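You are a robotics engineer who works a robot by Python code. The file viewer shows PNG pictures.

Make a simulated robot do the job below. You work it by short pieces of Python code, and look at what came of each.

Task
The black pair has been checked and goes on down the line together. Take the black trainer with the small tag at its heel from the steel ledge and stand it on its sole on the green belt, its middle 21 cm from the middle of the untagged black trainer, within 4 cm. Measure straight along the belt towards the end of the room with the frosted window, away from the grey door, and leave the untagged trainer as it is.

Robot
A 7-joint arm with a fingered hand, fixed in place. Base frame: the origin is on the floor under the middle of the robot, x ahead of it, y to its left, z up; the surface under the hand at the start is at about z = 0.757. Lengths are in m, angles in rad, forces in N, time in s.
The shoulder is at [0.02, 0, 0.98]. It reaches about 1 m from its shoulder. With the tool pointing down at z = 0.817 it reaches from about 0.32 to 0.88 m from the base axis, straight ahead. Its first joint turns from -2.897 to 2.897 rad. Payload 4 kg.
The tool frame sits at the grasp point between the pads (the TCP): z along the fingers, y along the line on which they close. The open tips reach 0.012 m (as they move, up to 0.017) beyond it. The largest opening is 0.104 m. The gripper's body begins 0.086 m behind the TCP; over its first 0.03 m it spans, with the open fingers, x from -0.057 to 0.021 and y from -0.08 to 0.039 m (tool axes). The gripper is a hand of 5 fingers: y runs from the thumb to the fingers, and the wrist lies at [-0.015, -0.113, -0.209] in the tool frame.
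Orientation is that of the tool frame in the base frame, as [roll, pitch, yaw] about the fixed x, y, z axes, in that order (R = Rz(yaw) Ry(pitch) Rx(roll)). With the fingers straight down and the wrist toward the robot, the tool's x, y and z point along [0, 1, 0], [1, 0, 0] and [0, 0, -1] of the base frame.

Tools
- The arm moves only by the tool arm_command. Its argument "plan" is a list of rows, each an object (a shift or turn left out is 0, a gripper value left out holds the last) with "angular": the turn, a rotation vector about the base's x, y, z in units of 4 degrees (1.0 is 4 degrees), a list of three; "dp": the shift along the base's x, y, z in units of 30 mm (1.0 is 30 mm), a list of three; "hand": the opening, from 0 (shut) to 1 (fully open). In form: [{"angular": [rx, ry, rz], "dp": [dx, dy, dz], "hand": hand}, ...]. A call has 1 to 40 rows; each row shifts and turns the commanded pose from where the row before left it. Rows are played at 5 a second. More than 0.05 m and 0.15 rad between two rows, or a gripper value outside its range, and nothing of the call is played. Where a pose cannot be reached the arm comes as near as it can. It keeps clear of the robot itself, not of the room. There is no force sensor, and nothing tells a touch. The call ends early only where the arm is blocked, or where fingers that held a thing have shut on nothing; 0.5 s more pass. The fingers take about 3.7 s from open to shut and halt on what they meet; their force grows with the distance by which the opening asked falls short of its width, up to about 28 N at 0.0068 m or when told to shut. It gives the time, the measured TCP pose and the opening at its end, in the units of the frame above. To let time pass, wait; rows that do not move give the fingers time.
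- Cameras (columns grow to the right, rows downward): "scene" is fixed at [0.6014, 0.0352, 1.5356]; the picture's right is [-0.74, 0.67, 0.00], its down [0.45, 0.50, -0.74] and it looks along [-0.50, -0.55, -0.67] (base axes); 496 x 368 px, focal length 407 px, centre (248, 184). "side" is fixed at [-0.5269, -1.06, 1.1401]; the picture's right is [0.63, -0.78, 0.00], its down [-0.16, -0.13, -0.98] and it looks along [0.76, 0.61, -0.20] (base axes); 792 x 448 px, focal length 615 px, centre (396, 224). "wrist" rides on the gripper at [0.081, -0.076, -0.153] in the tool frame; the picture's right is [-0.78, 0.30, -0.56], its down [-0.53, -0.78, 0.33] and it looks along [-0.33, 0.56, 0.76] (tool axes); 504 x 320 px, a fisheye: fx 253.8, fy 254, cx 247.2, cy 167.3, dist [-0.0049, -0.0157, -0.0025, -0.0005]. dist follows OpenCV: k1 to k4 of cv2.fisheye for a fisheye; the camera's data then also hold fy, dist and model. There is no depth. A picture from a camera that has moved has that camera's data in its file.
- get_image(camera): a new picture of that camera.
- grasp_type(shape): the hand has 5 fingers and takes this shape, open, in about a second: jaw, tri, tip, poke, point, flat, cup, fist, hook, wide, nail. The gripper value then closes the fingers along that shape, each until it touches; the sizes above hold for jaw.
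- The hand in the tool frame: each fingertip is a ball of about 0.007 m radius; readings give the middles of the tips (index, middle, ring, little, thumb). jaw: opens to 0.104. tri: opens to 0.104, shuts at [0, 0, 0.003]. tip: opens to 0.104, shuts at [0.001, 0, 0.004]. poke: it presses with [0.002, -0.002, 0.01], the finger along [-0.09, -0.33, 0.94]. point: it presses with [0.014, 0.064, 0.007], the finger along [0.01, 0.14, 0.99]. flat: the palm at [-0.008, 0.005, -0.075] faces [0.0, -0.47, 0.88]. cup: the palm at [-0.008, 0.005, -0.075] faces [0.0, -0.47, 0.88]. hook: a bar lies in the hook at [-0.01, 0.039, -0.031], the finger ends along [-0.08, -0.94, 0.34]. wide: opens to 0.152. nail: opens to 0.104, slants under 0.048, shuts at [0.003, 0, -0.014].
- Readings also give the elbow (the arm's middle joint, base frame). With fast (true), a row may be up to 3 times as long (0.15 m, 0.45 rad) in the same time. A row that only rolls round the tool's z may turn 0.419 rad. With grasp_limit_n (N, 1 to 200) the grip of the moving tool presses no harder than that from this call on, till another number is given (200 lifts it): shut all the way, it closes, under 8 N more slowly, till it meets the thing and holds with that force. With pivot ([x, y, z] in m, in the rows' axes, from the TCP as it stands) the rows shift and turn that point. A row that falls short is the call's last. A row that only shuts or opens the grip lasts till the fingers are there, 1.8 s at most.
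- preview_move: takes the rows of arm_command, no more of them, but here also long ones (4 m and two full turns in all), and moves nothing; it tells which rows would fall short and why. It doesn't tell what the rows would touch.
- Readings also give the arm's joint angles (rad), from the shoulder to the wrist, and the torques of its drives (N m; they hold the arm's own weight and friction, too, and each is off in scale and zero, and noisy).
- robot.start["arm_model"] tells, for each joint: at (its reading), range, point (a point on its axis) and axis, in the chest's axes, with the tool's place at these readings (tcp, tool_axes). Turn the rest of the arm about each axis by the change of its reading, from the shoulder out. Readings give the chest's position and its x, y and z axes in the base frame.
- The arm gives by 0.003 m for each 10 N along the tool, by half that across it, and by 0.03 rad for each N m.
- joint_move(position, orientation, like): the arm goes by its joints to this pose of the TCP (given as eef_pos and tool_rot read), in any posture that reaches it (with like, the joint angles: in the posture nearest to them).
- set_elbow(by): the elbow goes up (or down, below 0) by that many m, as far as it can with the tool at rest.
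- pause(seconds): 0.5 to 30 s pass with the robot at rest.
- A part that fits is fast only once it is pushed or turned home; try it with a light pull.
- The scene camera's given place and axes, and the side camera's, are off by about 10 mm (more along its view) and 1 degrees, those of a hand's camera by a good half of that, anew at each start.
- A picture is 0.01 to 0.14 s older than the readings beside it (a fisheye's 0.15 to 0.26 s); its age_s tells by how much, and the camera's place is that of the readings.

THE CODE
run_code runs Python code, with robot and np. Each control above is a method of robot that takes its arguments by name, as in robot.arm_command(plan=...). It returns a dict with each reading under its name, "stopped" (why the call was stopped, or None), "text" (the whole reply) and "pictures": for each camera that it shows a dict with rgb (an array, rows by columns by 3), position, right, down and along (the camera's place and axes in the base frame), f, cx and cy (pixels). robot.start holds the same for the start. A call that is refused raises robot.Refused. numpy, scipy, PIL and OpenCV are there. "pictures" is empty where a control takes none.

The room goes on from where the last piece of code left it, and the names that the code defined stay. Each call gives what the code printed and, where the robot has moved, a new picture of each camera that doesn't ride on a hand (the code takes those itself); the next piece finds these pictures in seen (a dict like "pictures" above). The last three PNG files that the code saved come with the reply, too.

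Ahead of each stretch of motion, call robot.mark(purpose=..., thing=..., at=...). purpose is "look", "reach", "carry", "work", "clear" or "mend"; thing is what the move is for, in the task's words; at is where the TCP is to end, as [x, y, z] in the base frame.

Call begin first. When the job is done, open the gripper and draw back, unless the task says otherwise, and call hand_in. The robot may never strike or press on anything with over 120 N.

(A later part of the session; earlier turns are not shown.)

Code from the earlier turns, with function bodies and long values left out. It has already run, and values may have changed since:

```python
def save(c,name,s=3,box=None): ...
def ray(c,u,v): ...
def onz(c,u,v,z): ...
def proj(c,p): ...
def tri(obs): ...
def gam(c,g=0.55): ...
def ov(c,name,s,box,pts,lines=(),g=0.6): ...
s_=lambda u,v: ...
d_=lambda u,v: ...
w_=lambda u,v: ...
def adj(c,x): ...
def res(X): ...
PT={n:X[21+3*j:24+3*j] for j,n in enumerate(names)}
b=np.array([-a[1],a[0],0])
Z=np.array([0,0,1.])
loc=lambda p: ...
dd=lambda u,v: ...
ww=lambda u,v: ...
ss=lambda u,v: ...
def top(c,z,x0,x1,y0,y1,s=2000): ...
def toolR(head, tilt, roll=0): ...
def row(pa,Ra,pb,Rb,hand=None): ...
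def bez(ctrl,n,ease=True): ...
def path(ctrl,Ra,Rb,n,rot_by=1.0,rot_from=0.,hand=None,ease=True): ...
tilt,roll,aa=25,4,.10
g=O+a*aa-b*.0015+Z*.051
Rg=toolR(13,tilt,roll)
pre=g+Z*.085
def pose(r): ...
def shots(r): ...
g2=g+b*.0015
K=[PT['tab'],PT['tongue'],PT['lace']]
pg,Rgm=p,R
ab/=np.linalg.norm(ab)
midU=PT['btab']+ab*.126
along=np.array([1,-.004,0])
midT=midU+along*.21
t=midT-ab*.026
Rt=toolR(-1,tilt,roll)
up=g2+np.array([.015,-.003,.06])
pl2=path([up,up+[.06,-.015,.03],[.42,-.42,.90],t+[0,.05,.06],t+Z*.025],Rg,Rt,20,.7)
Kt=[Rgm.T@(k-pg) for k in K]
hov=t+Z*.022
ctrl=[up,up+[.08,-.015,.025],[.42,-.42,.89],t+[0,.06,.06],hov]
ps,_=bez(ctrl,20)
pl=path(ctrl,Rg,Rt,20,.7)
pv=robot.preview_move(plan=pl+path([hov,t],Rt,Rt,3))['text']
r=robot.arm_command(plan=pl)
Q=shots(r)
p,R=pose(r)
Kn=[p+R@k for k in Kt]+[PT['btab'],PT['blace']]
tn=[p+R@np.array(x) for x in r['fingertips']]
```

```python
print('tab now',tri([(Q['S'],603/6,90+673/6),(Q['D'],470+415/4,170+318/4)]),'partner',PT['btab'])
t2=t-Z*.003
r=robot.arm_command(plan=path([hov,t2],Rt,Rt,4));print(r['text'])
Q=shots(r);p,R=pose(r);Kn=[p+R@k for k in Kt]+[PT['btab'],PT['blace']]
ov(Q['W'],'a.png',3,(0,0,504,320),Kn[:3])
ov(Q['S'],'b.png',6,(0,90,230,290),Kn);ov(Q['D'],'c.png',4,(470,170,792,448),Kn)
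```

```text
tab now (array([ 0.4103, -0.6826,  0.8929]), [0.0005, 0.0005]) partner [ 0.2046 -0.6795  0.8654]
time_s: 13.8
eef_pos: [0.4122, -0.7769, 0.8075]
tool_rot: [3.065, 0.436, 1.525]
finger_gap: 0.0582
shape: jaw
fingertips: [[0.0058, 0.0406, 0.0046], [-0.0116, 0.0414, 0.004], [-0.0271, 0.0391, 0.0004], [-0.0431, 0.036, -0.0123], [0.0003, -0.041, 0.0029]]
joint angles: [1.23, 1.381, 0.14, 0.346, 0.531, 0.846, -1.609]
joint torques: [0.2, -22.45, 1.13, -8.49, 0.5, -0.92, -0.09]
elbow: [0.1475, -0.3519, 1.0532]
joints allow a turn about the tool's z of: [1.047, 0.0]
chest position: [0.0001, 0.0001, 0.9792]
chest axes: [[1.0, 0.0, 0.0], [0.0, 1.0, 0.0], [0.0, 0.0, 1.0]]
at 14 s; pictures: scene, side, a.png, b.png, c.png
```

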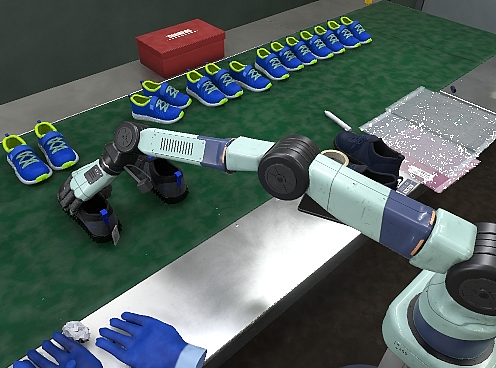

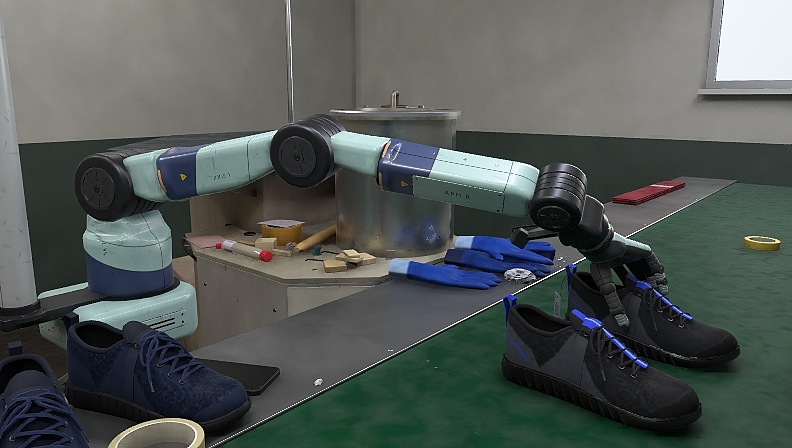

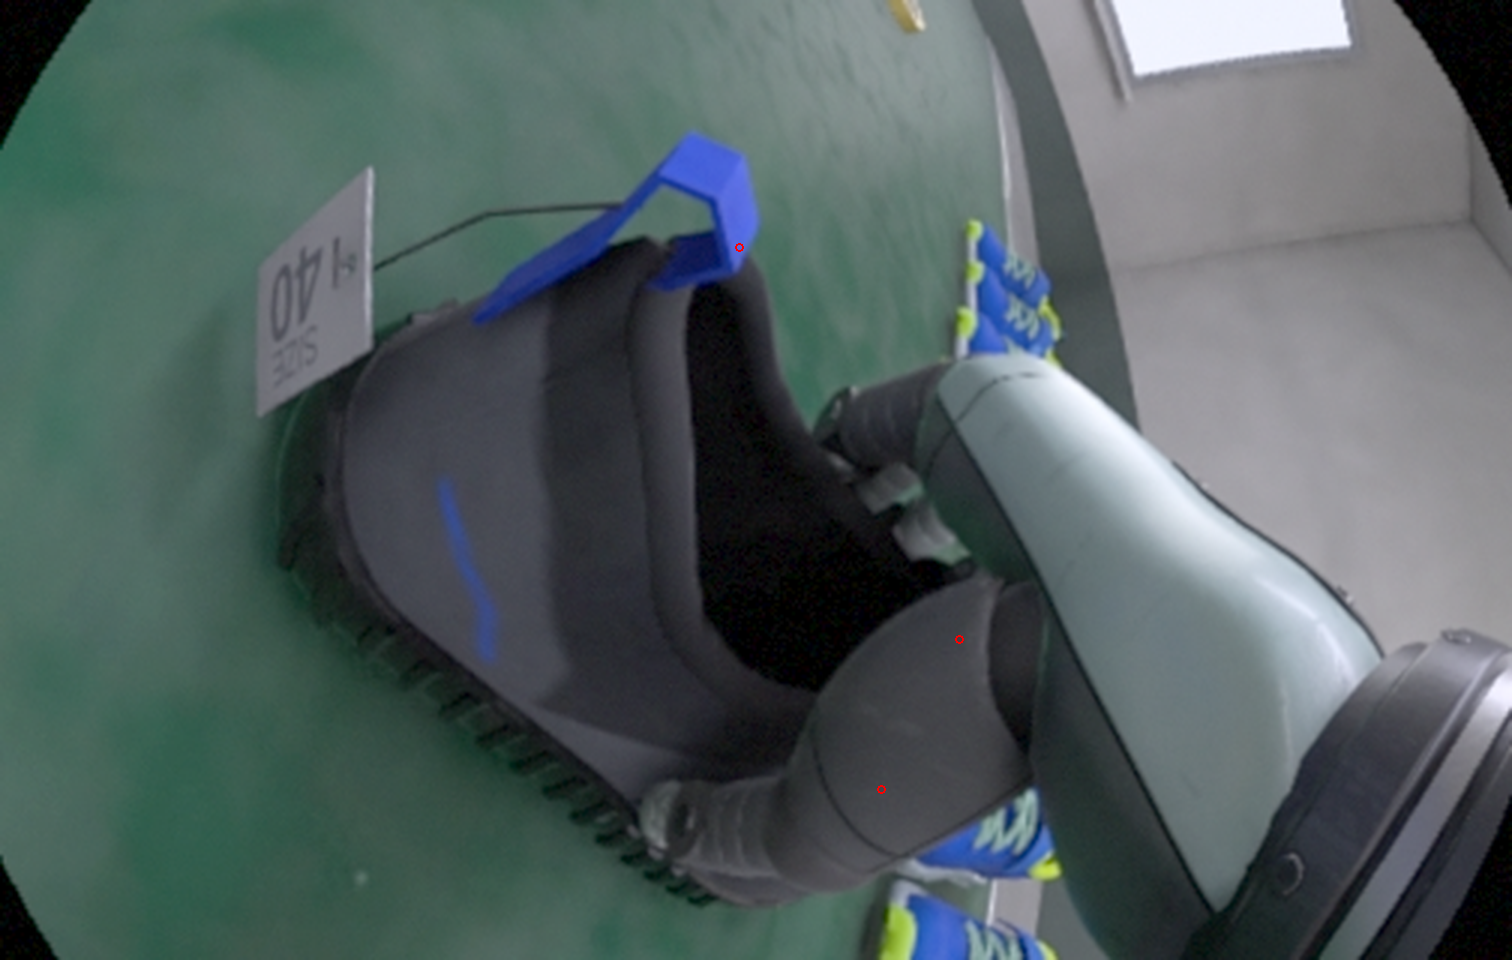

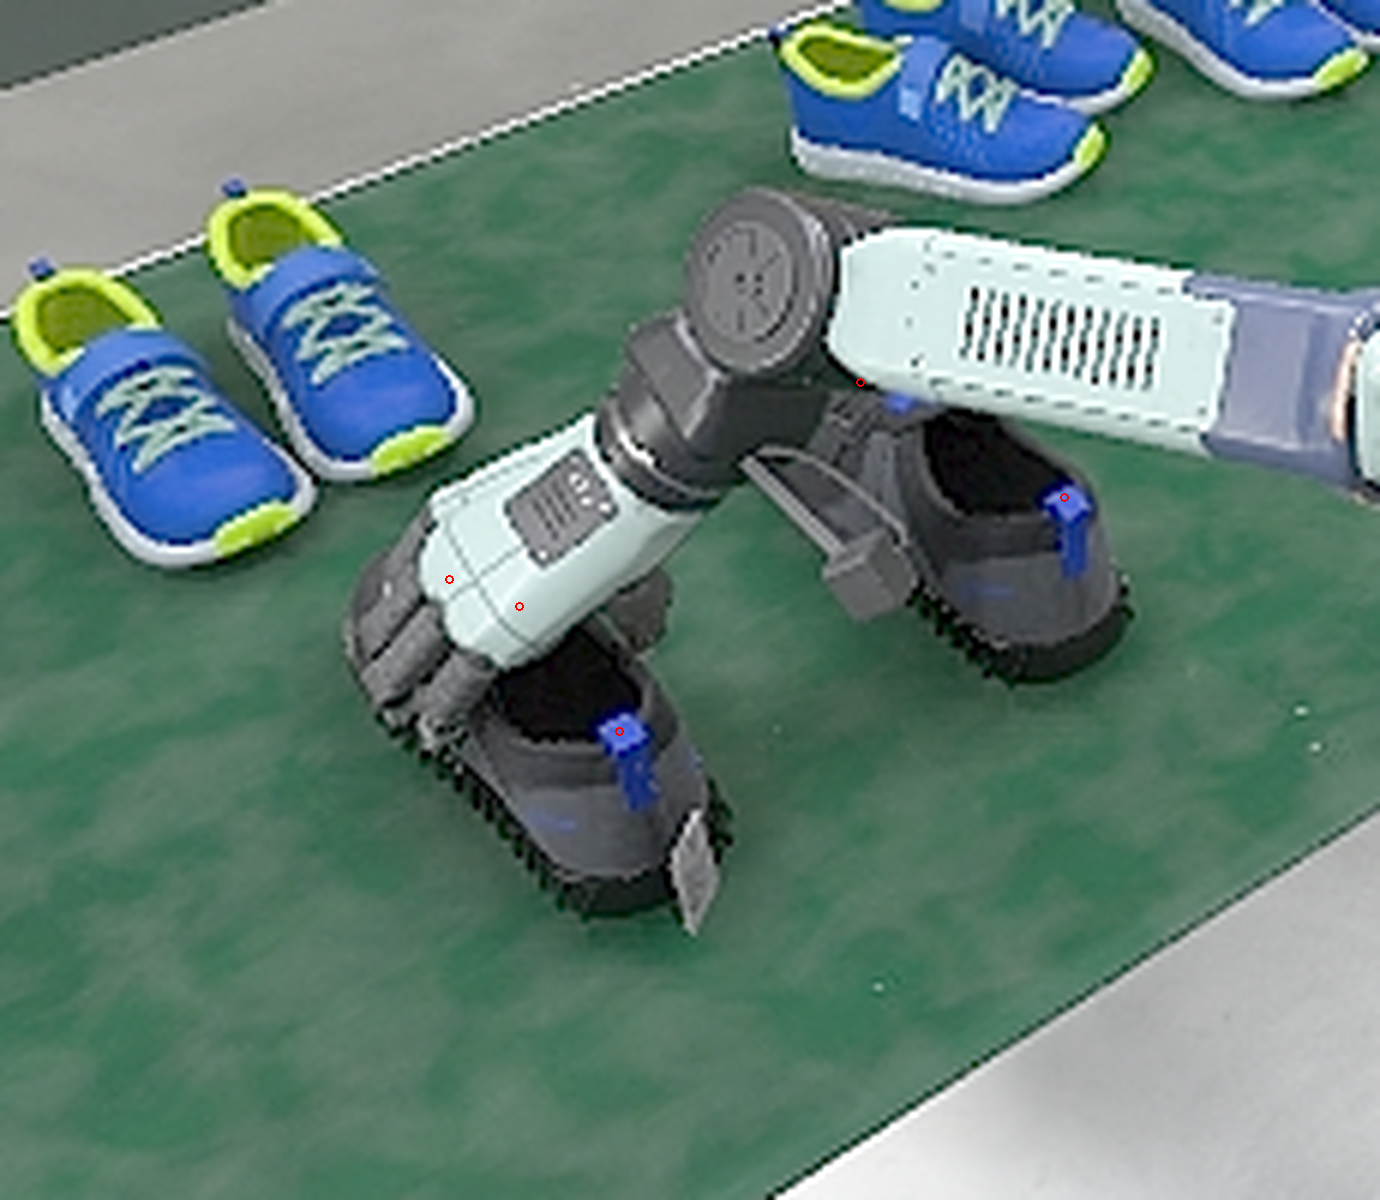

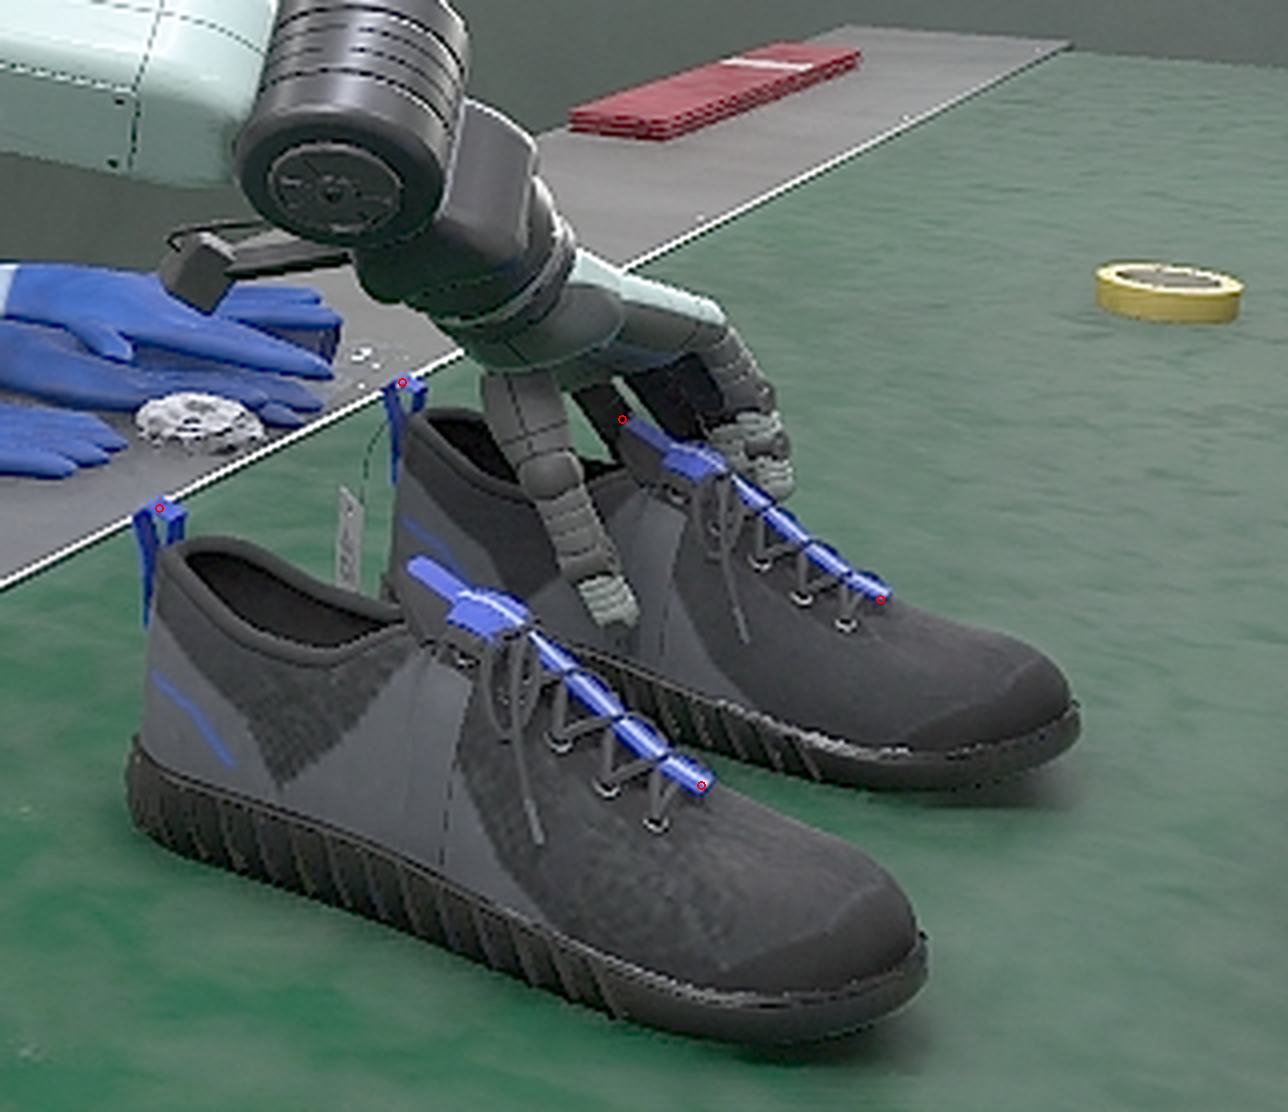

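```python
end=t2+np.array([-.02,.17,.18])
pl=path([t2,t2+[0,.02,.10],t2+[0,.06,.17],end],Rt,Rt,11,hand=1.0)
pv=robot.preview_move(plan=pl)['text'];print(pv);assert 'every row' in pv
robot.mark(purpose='clear',thing='black trainer with the small tag at its heel',at=list(map(float,end)))
r=robot.arm_command(plan=[{'hand':1.0}]);print(r['finger_gap'],r['fingertips'],r['eef_pos'],r['stopped'])
assert r['finger_gap']>.095
r=robot.arm_command(plan=pl);print(r['text'])
Q=shots(r)
ov(Q['W'],'a.png',3,(0,0,504,320),Kn[:3])
ov(Q['S'],'b.png',6,(0,90,230,290),Kn);ov(Q['D'],'c.png',4,(470,170,792,448),Kn)
```

```text
every row is in reach
fingertips at the last pose, as now bent (base frame): [[0.434, -0.604, 0.984], [0.434, -0.62, 0.991], [0.431, -0.632, 1.001], [0.427, -0.642, 1.018], [0.353, -0.608, 0.981]]
0.1013 [[0.0054, 0.0586, 0.0025], [-0.0112, 0.0592, 0.0042], [-0.0287, 0.0605, -0.0002], [-0.0434, 0.0569, -0.019], [0.0001, -0.0599, 0.0013]] [0.4123, -0.7757, 0.8058] None
time_s: 18.0
eef_pos: [0.3918, -0.6075, 0.9853]
tool_rot: [3.063, 0.438, 1.524]
finger_gap: 0.1014
shape: jaw
fingertips: [[0.0054, 0.0586, 0.0025], [-0.0112, 0.0592, 0.0042], [-0.0287, 0.0605, -0.0002], [-0.0434, 0.0569, -0.019], [0.0001, -0.0599, 0.0013]]
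joint angles: [1.244, 0.63, 0.175, 1.255, 0.607, 0.658, -1.63]
joint torques: [0.17, -15.74, 1.94, -7.51, 0.46, -0.54, 0.0]
elbow: [0.0919, -0.2108, 1.2869]
joints allow a turn about the tool's z of: [3.491, -1.396]
chest position: [0.0001, 0.0001, 0.9792]
chest axes: [[1.0, 0.0, 0.0], [0.0, 1.0, 0.0], [0.0, 0.0, 1.0]]
at 18 s; pictures: scene, side, a.png, b.png, c.png
```

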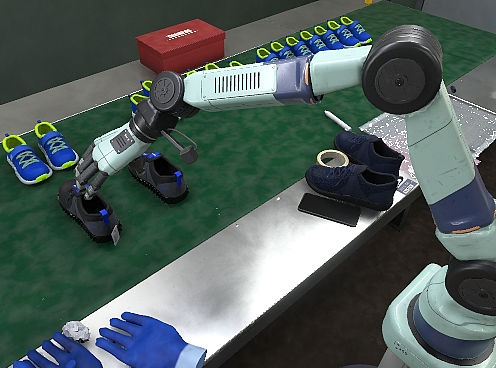

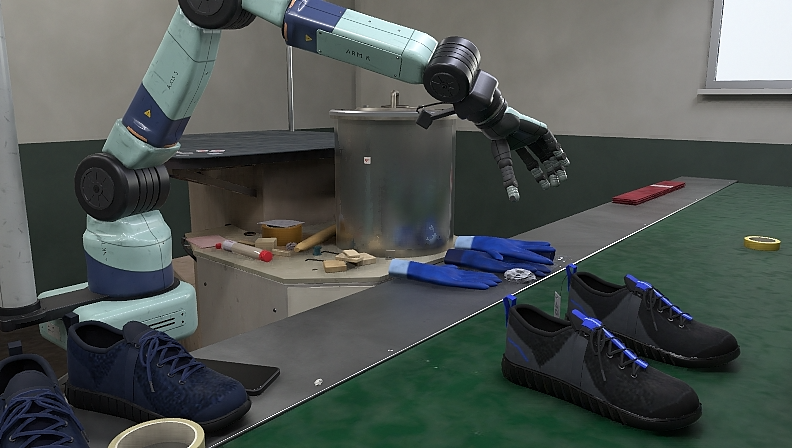

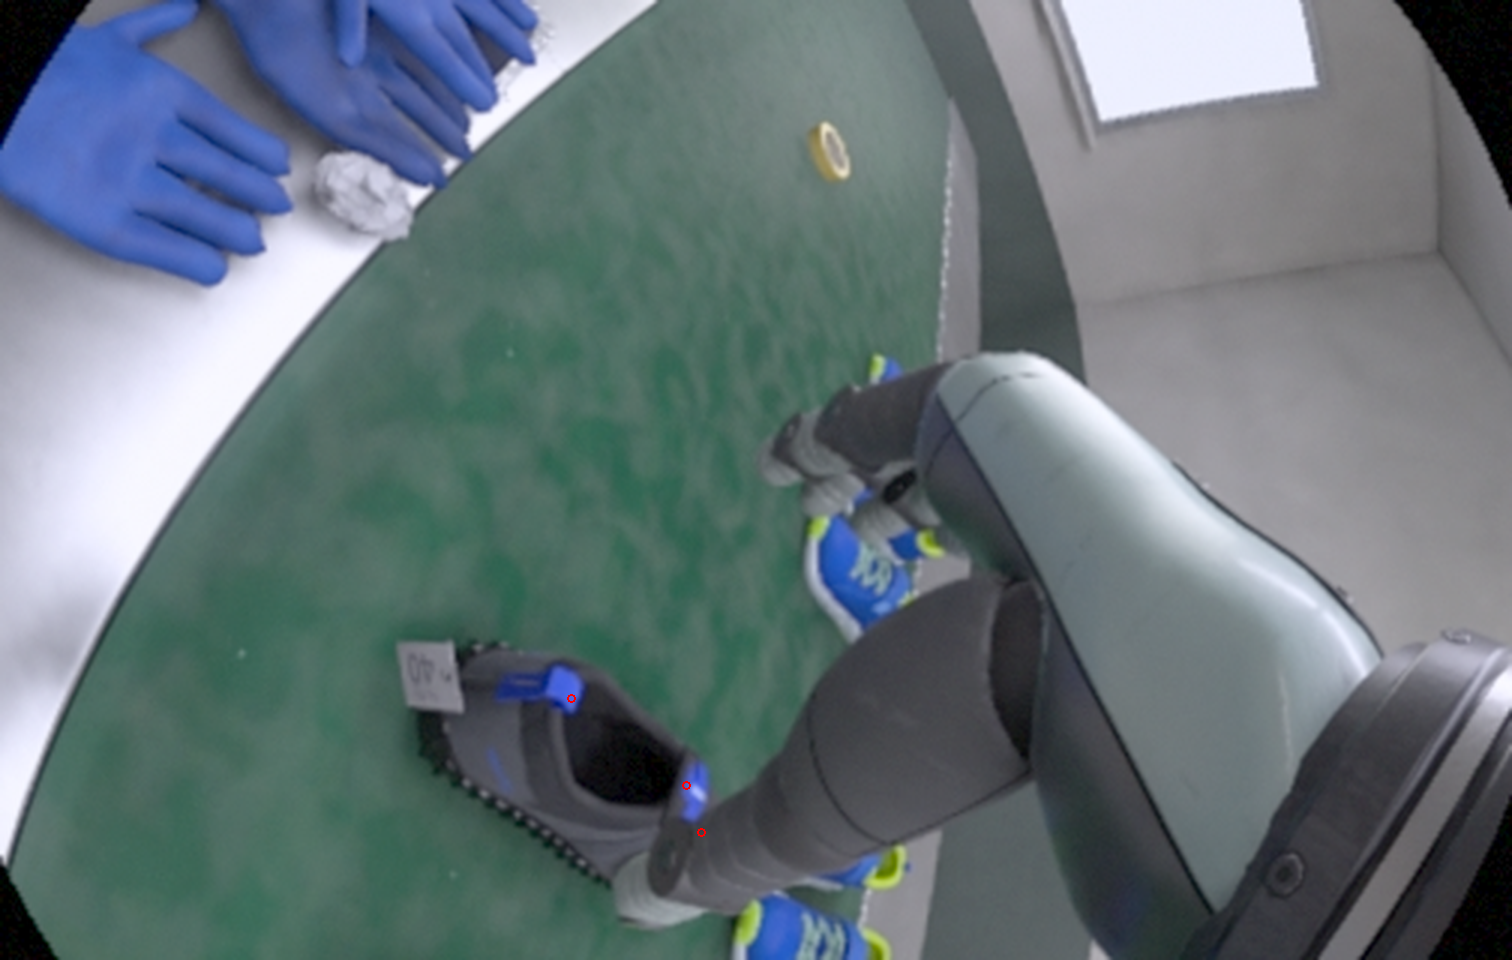

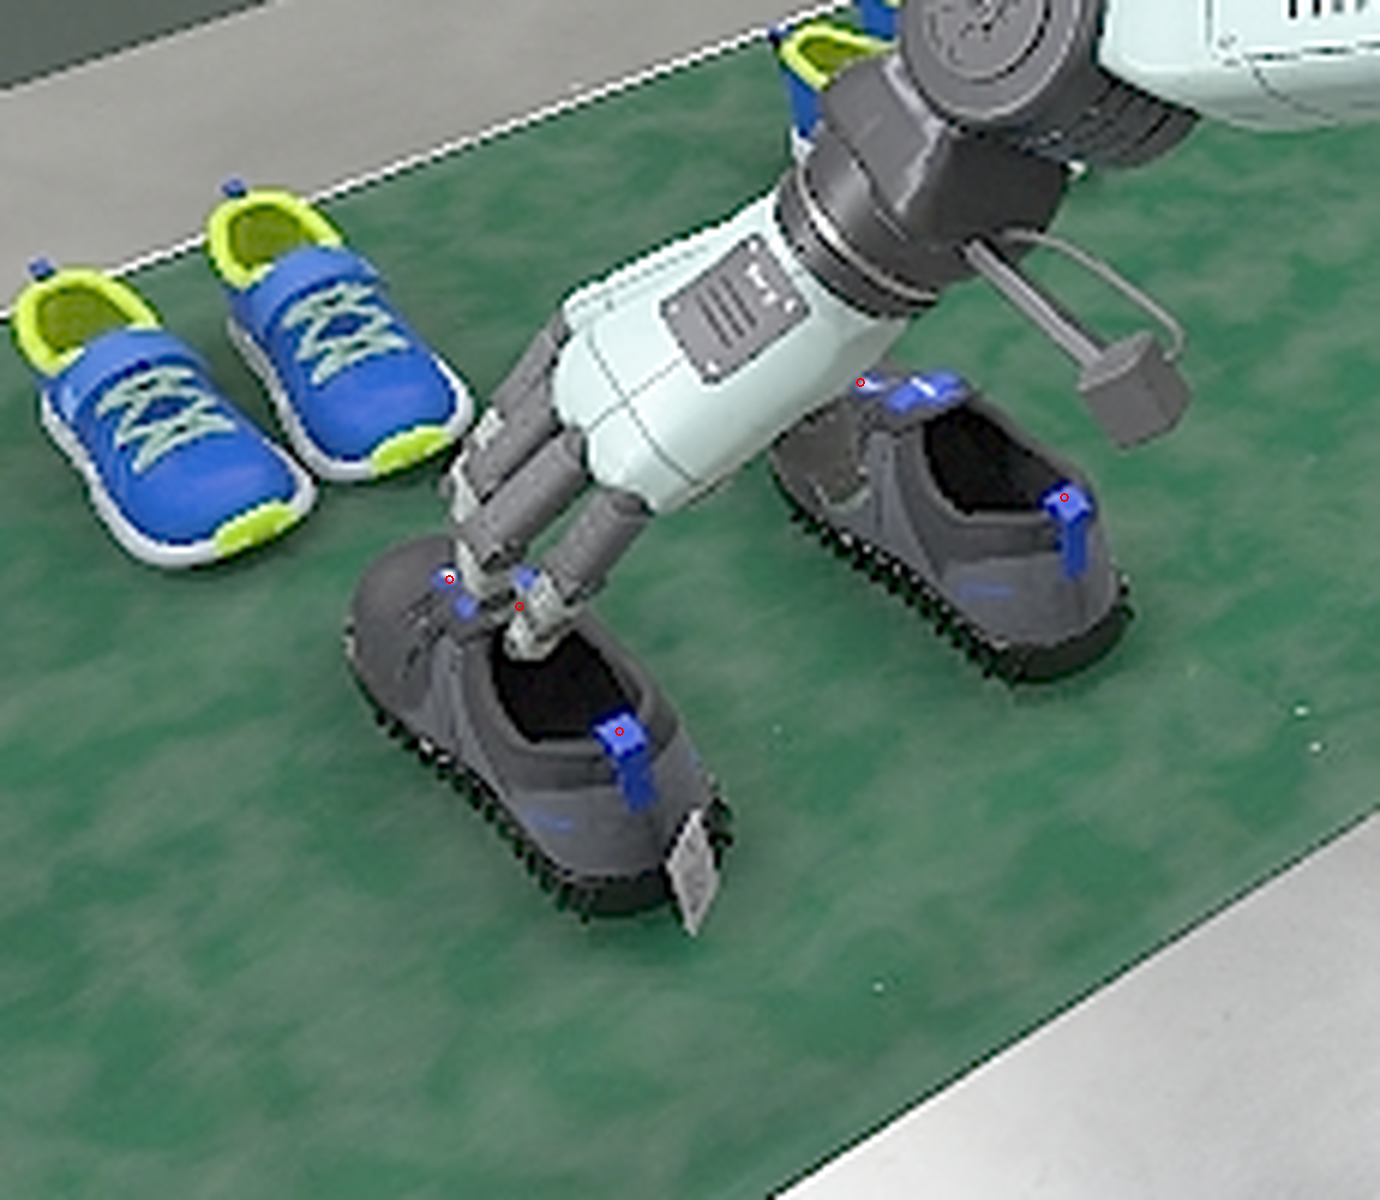

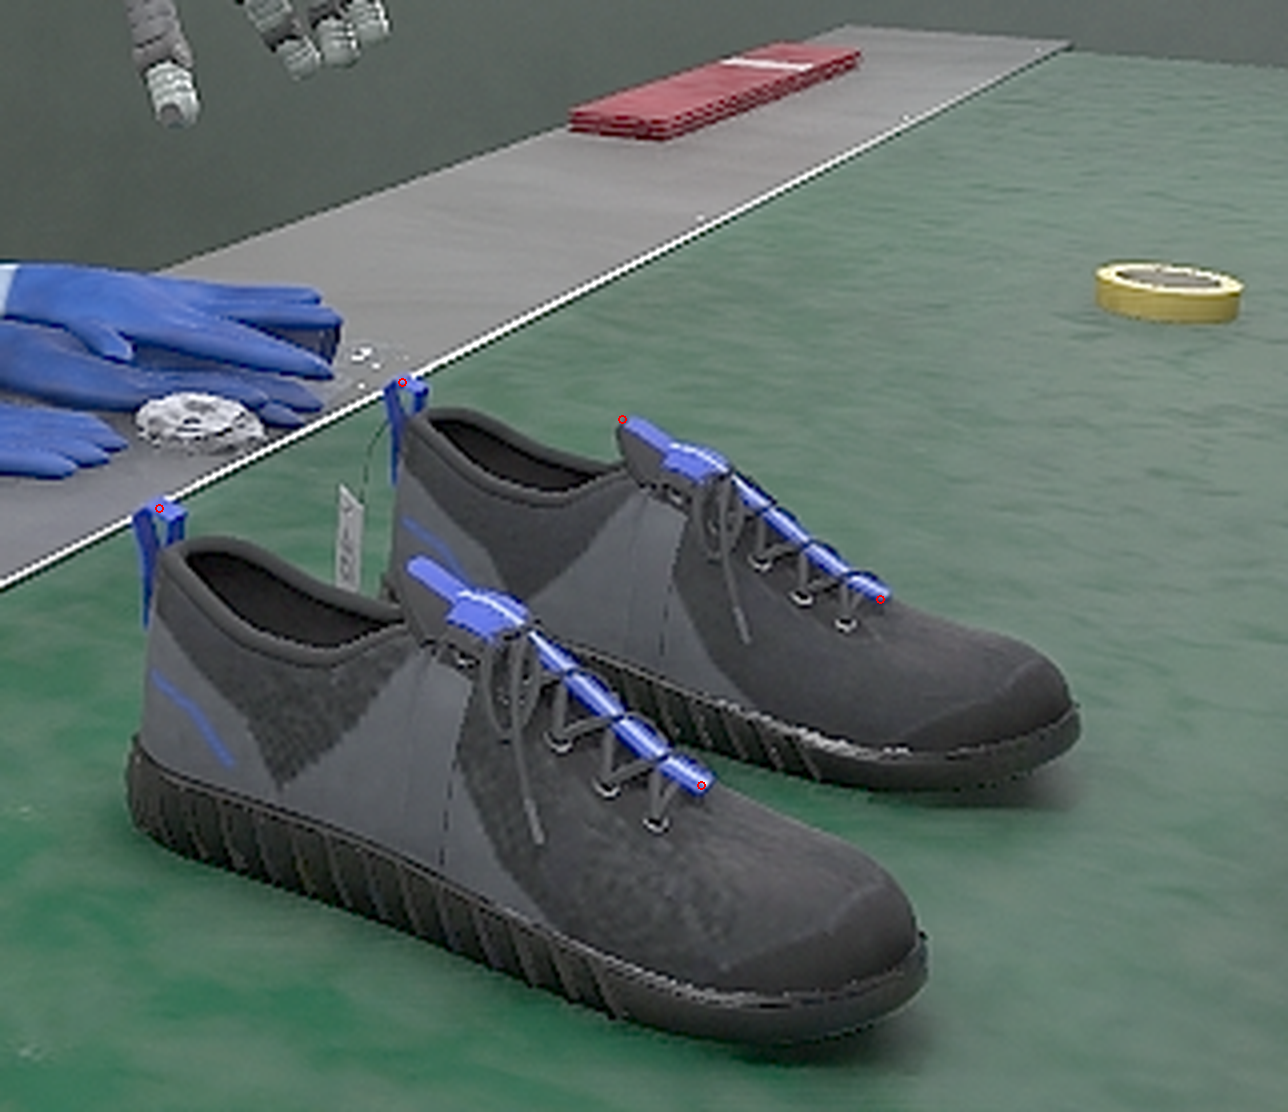

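```python
tb=tri([(Q['S'],620/6,90+730/6),(Q['D'],470+407/4,170+382/4)])[0];lc=tri([(Q['S'],446/6,90+576/6),(Q['D'],470+884/4,170+598/4)])[0]
d=lc-tb;d[2]=0;d/=np.linalg.norm(d);m=tb+d*.126
print(tb,lc,'middle',m,'offset from partner',m-midU)
```

```text
[ 0.4118 -0.6801  0.8651] [ 0.4103 -0.8674  0.8177] middle [ 0.4108 -0.8061  0.8651] offset from partner [ 0.2085 -0.0006 -0.0003]
at 18 s; pictures: none, as the robot has not moved
```

Request:
hand_in()

```text
Handed in.
```

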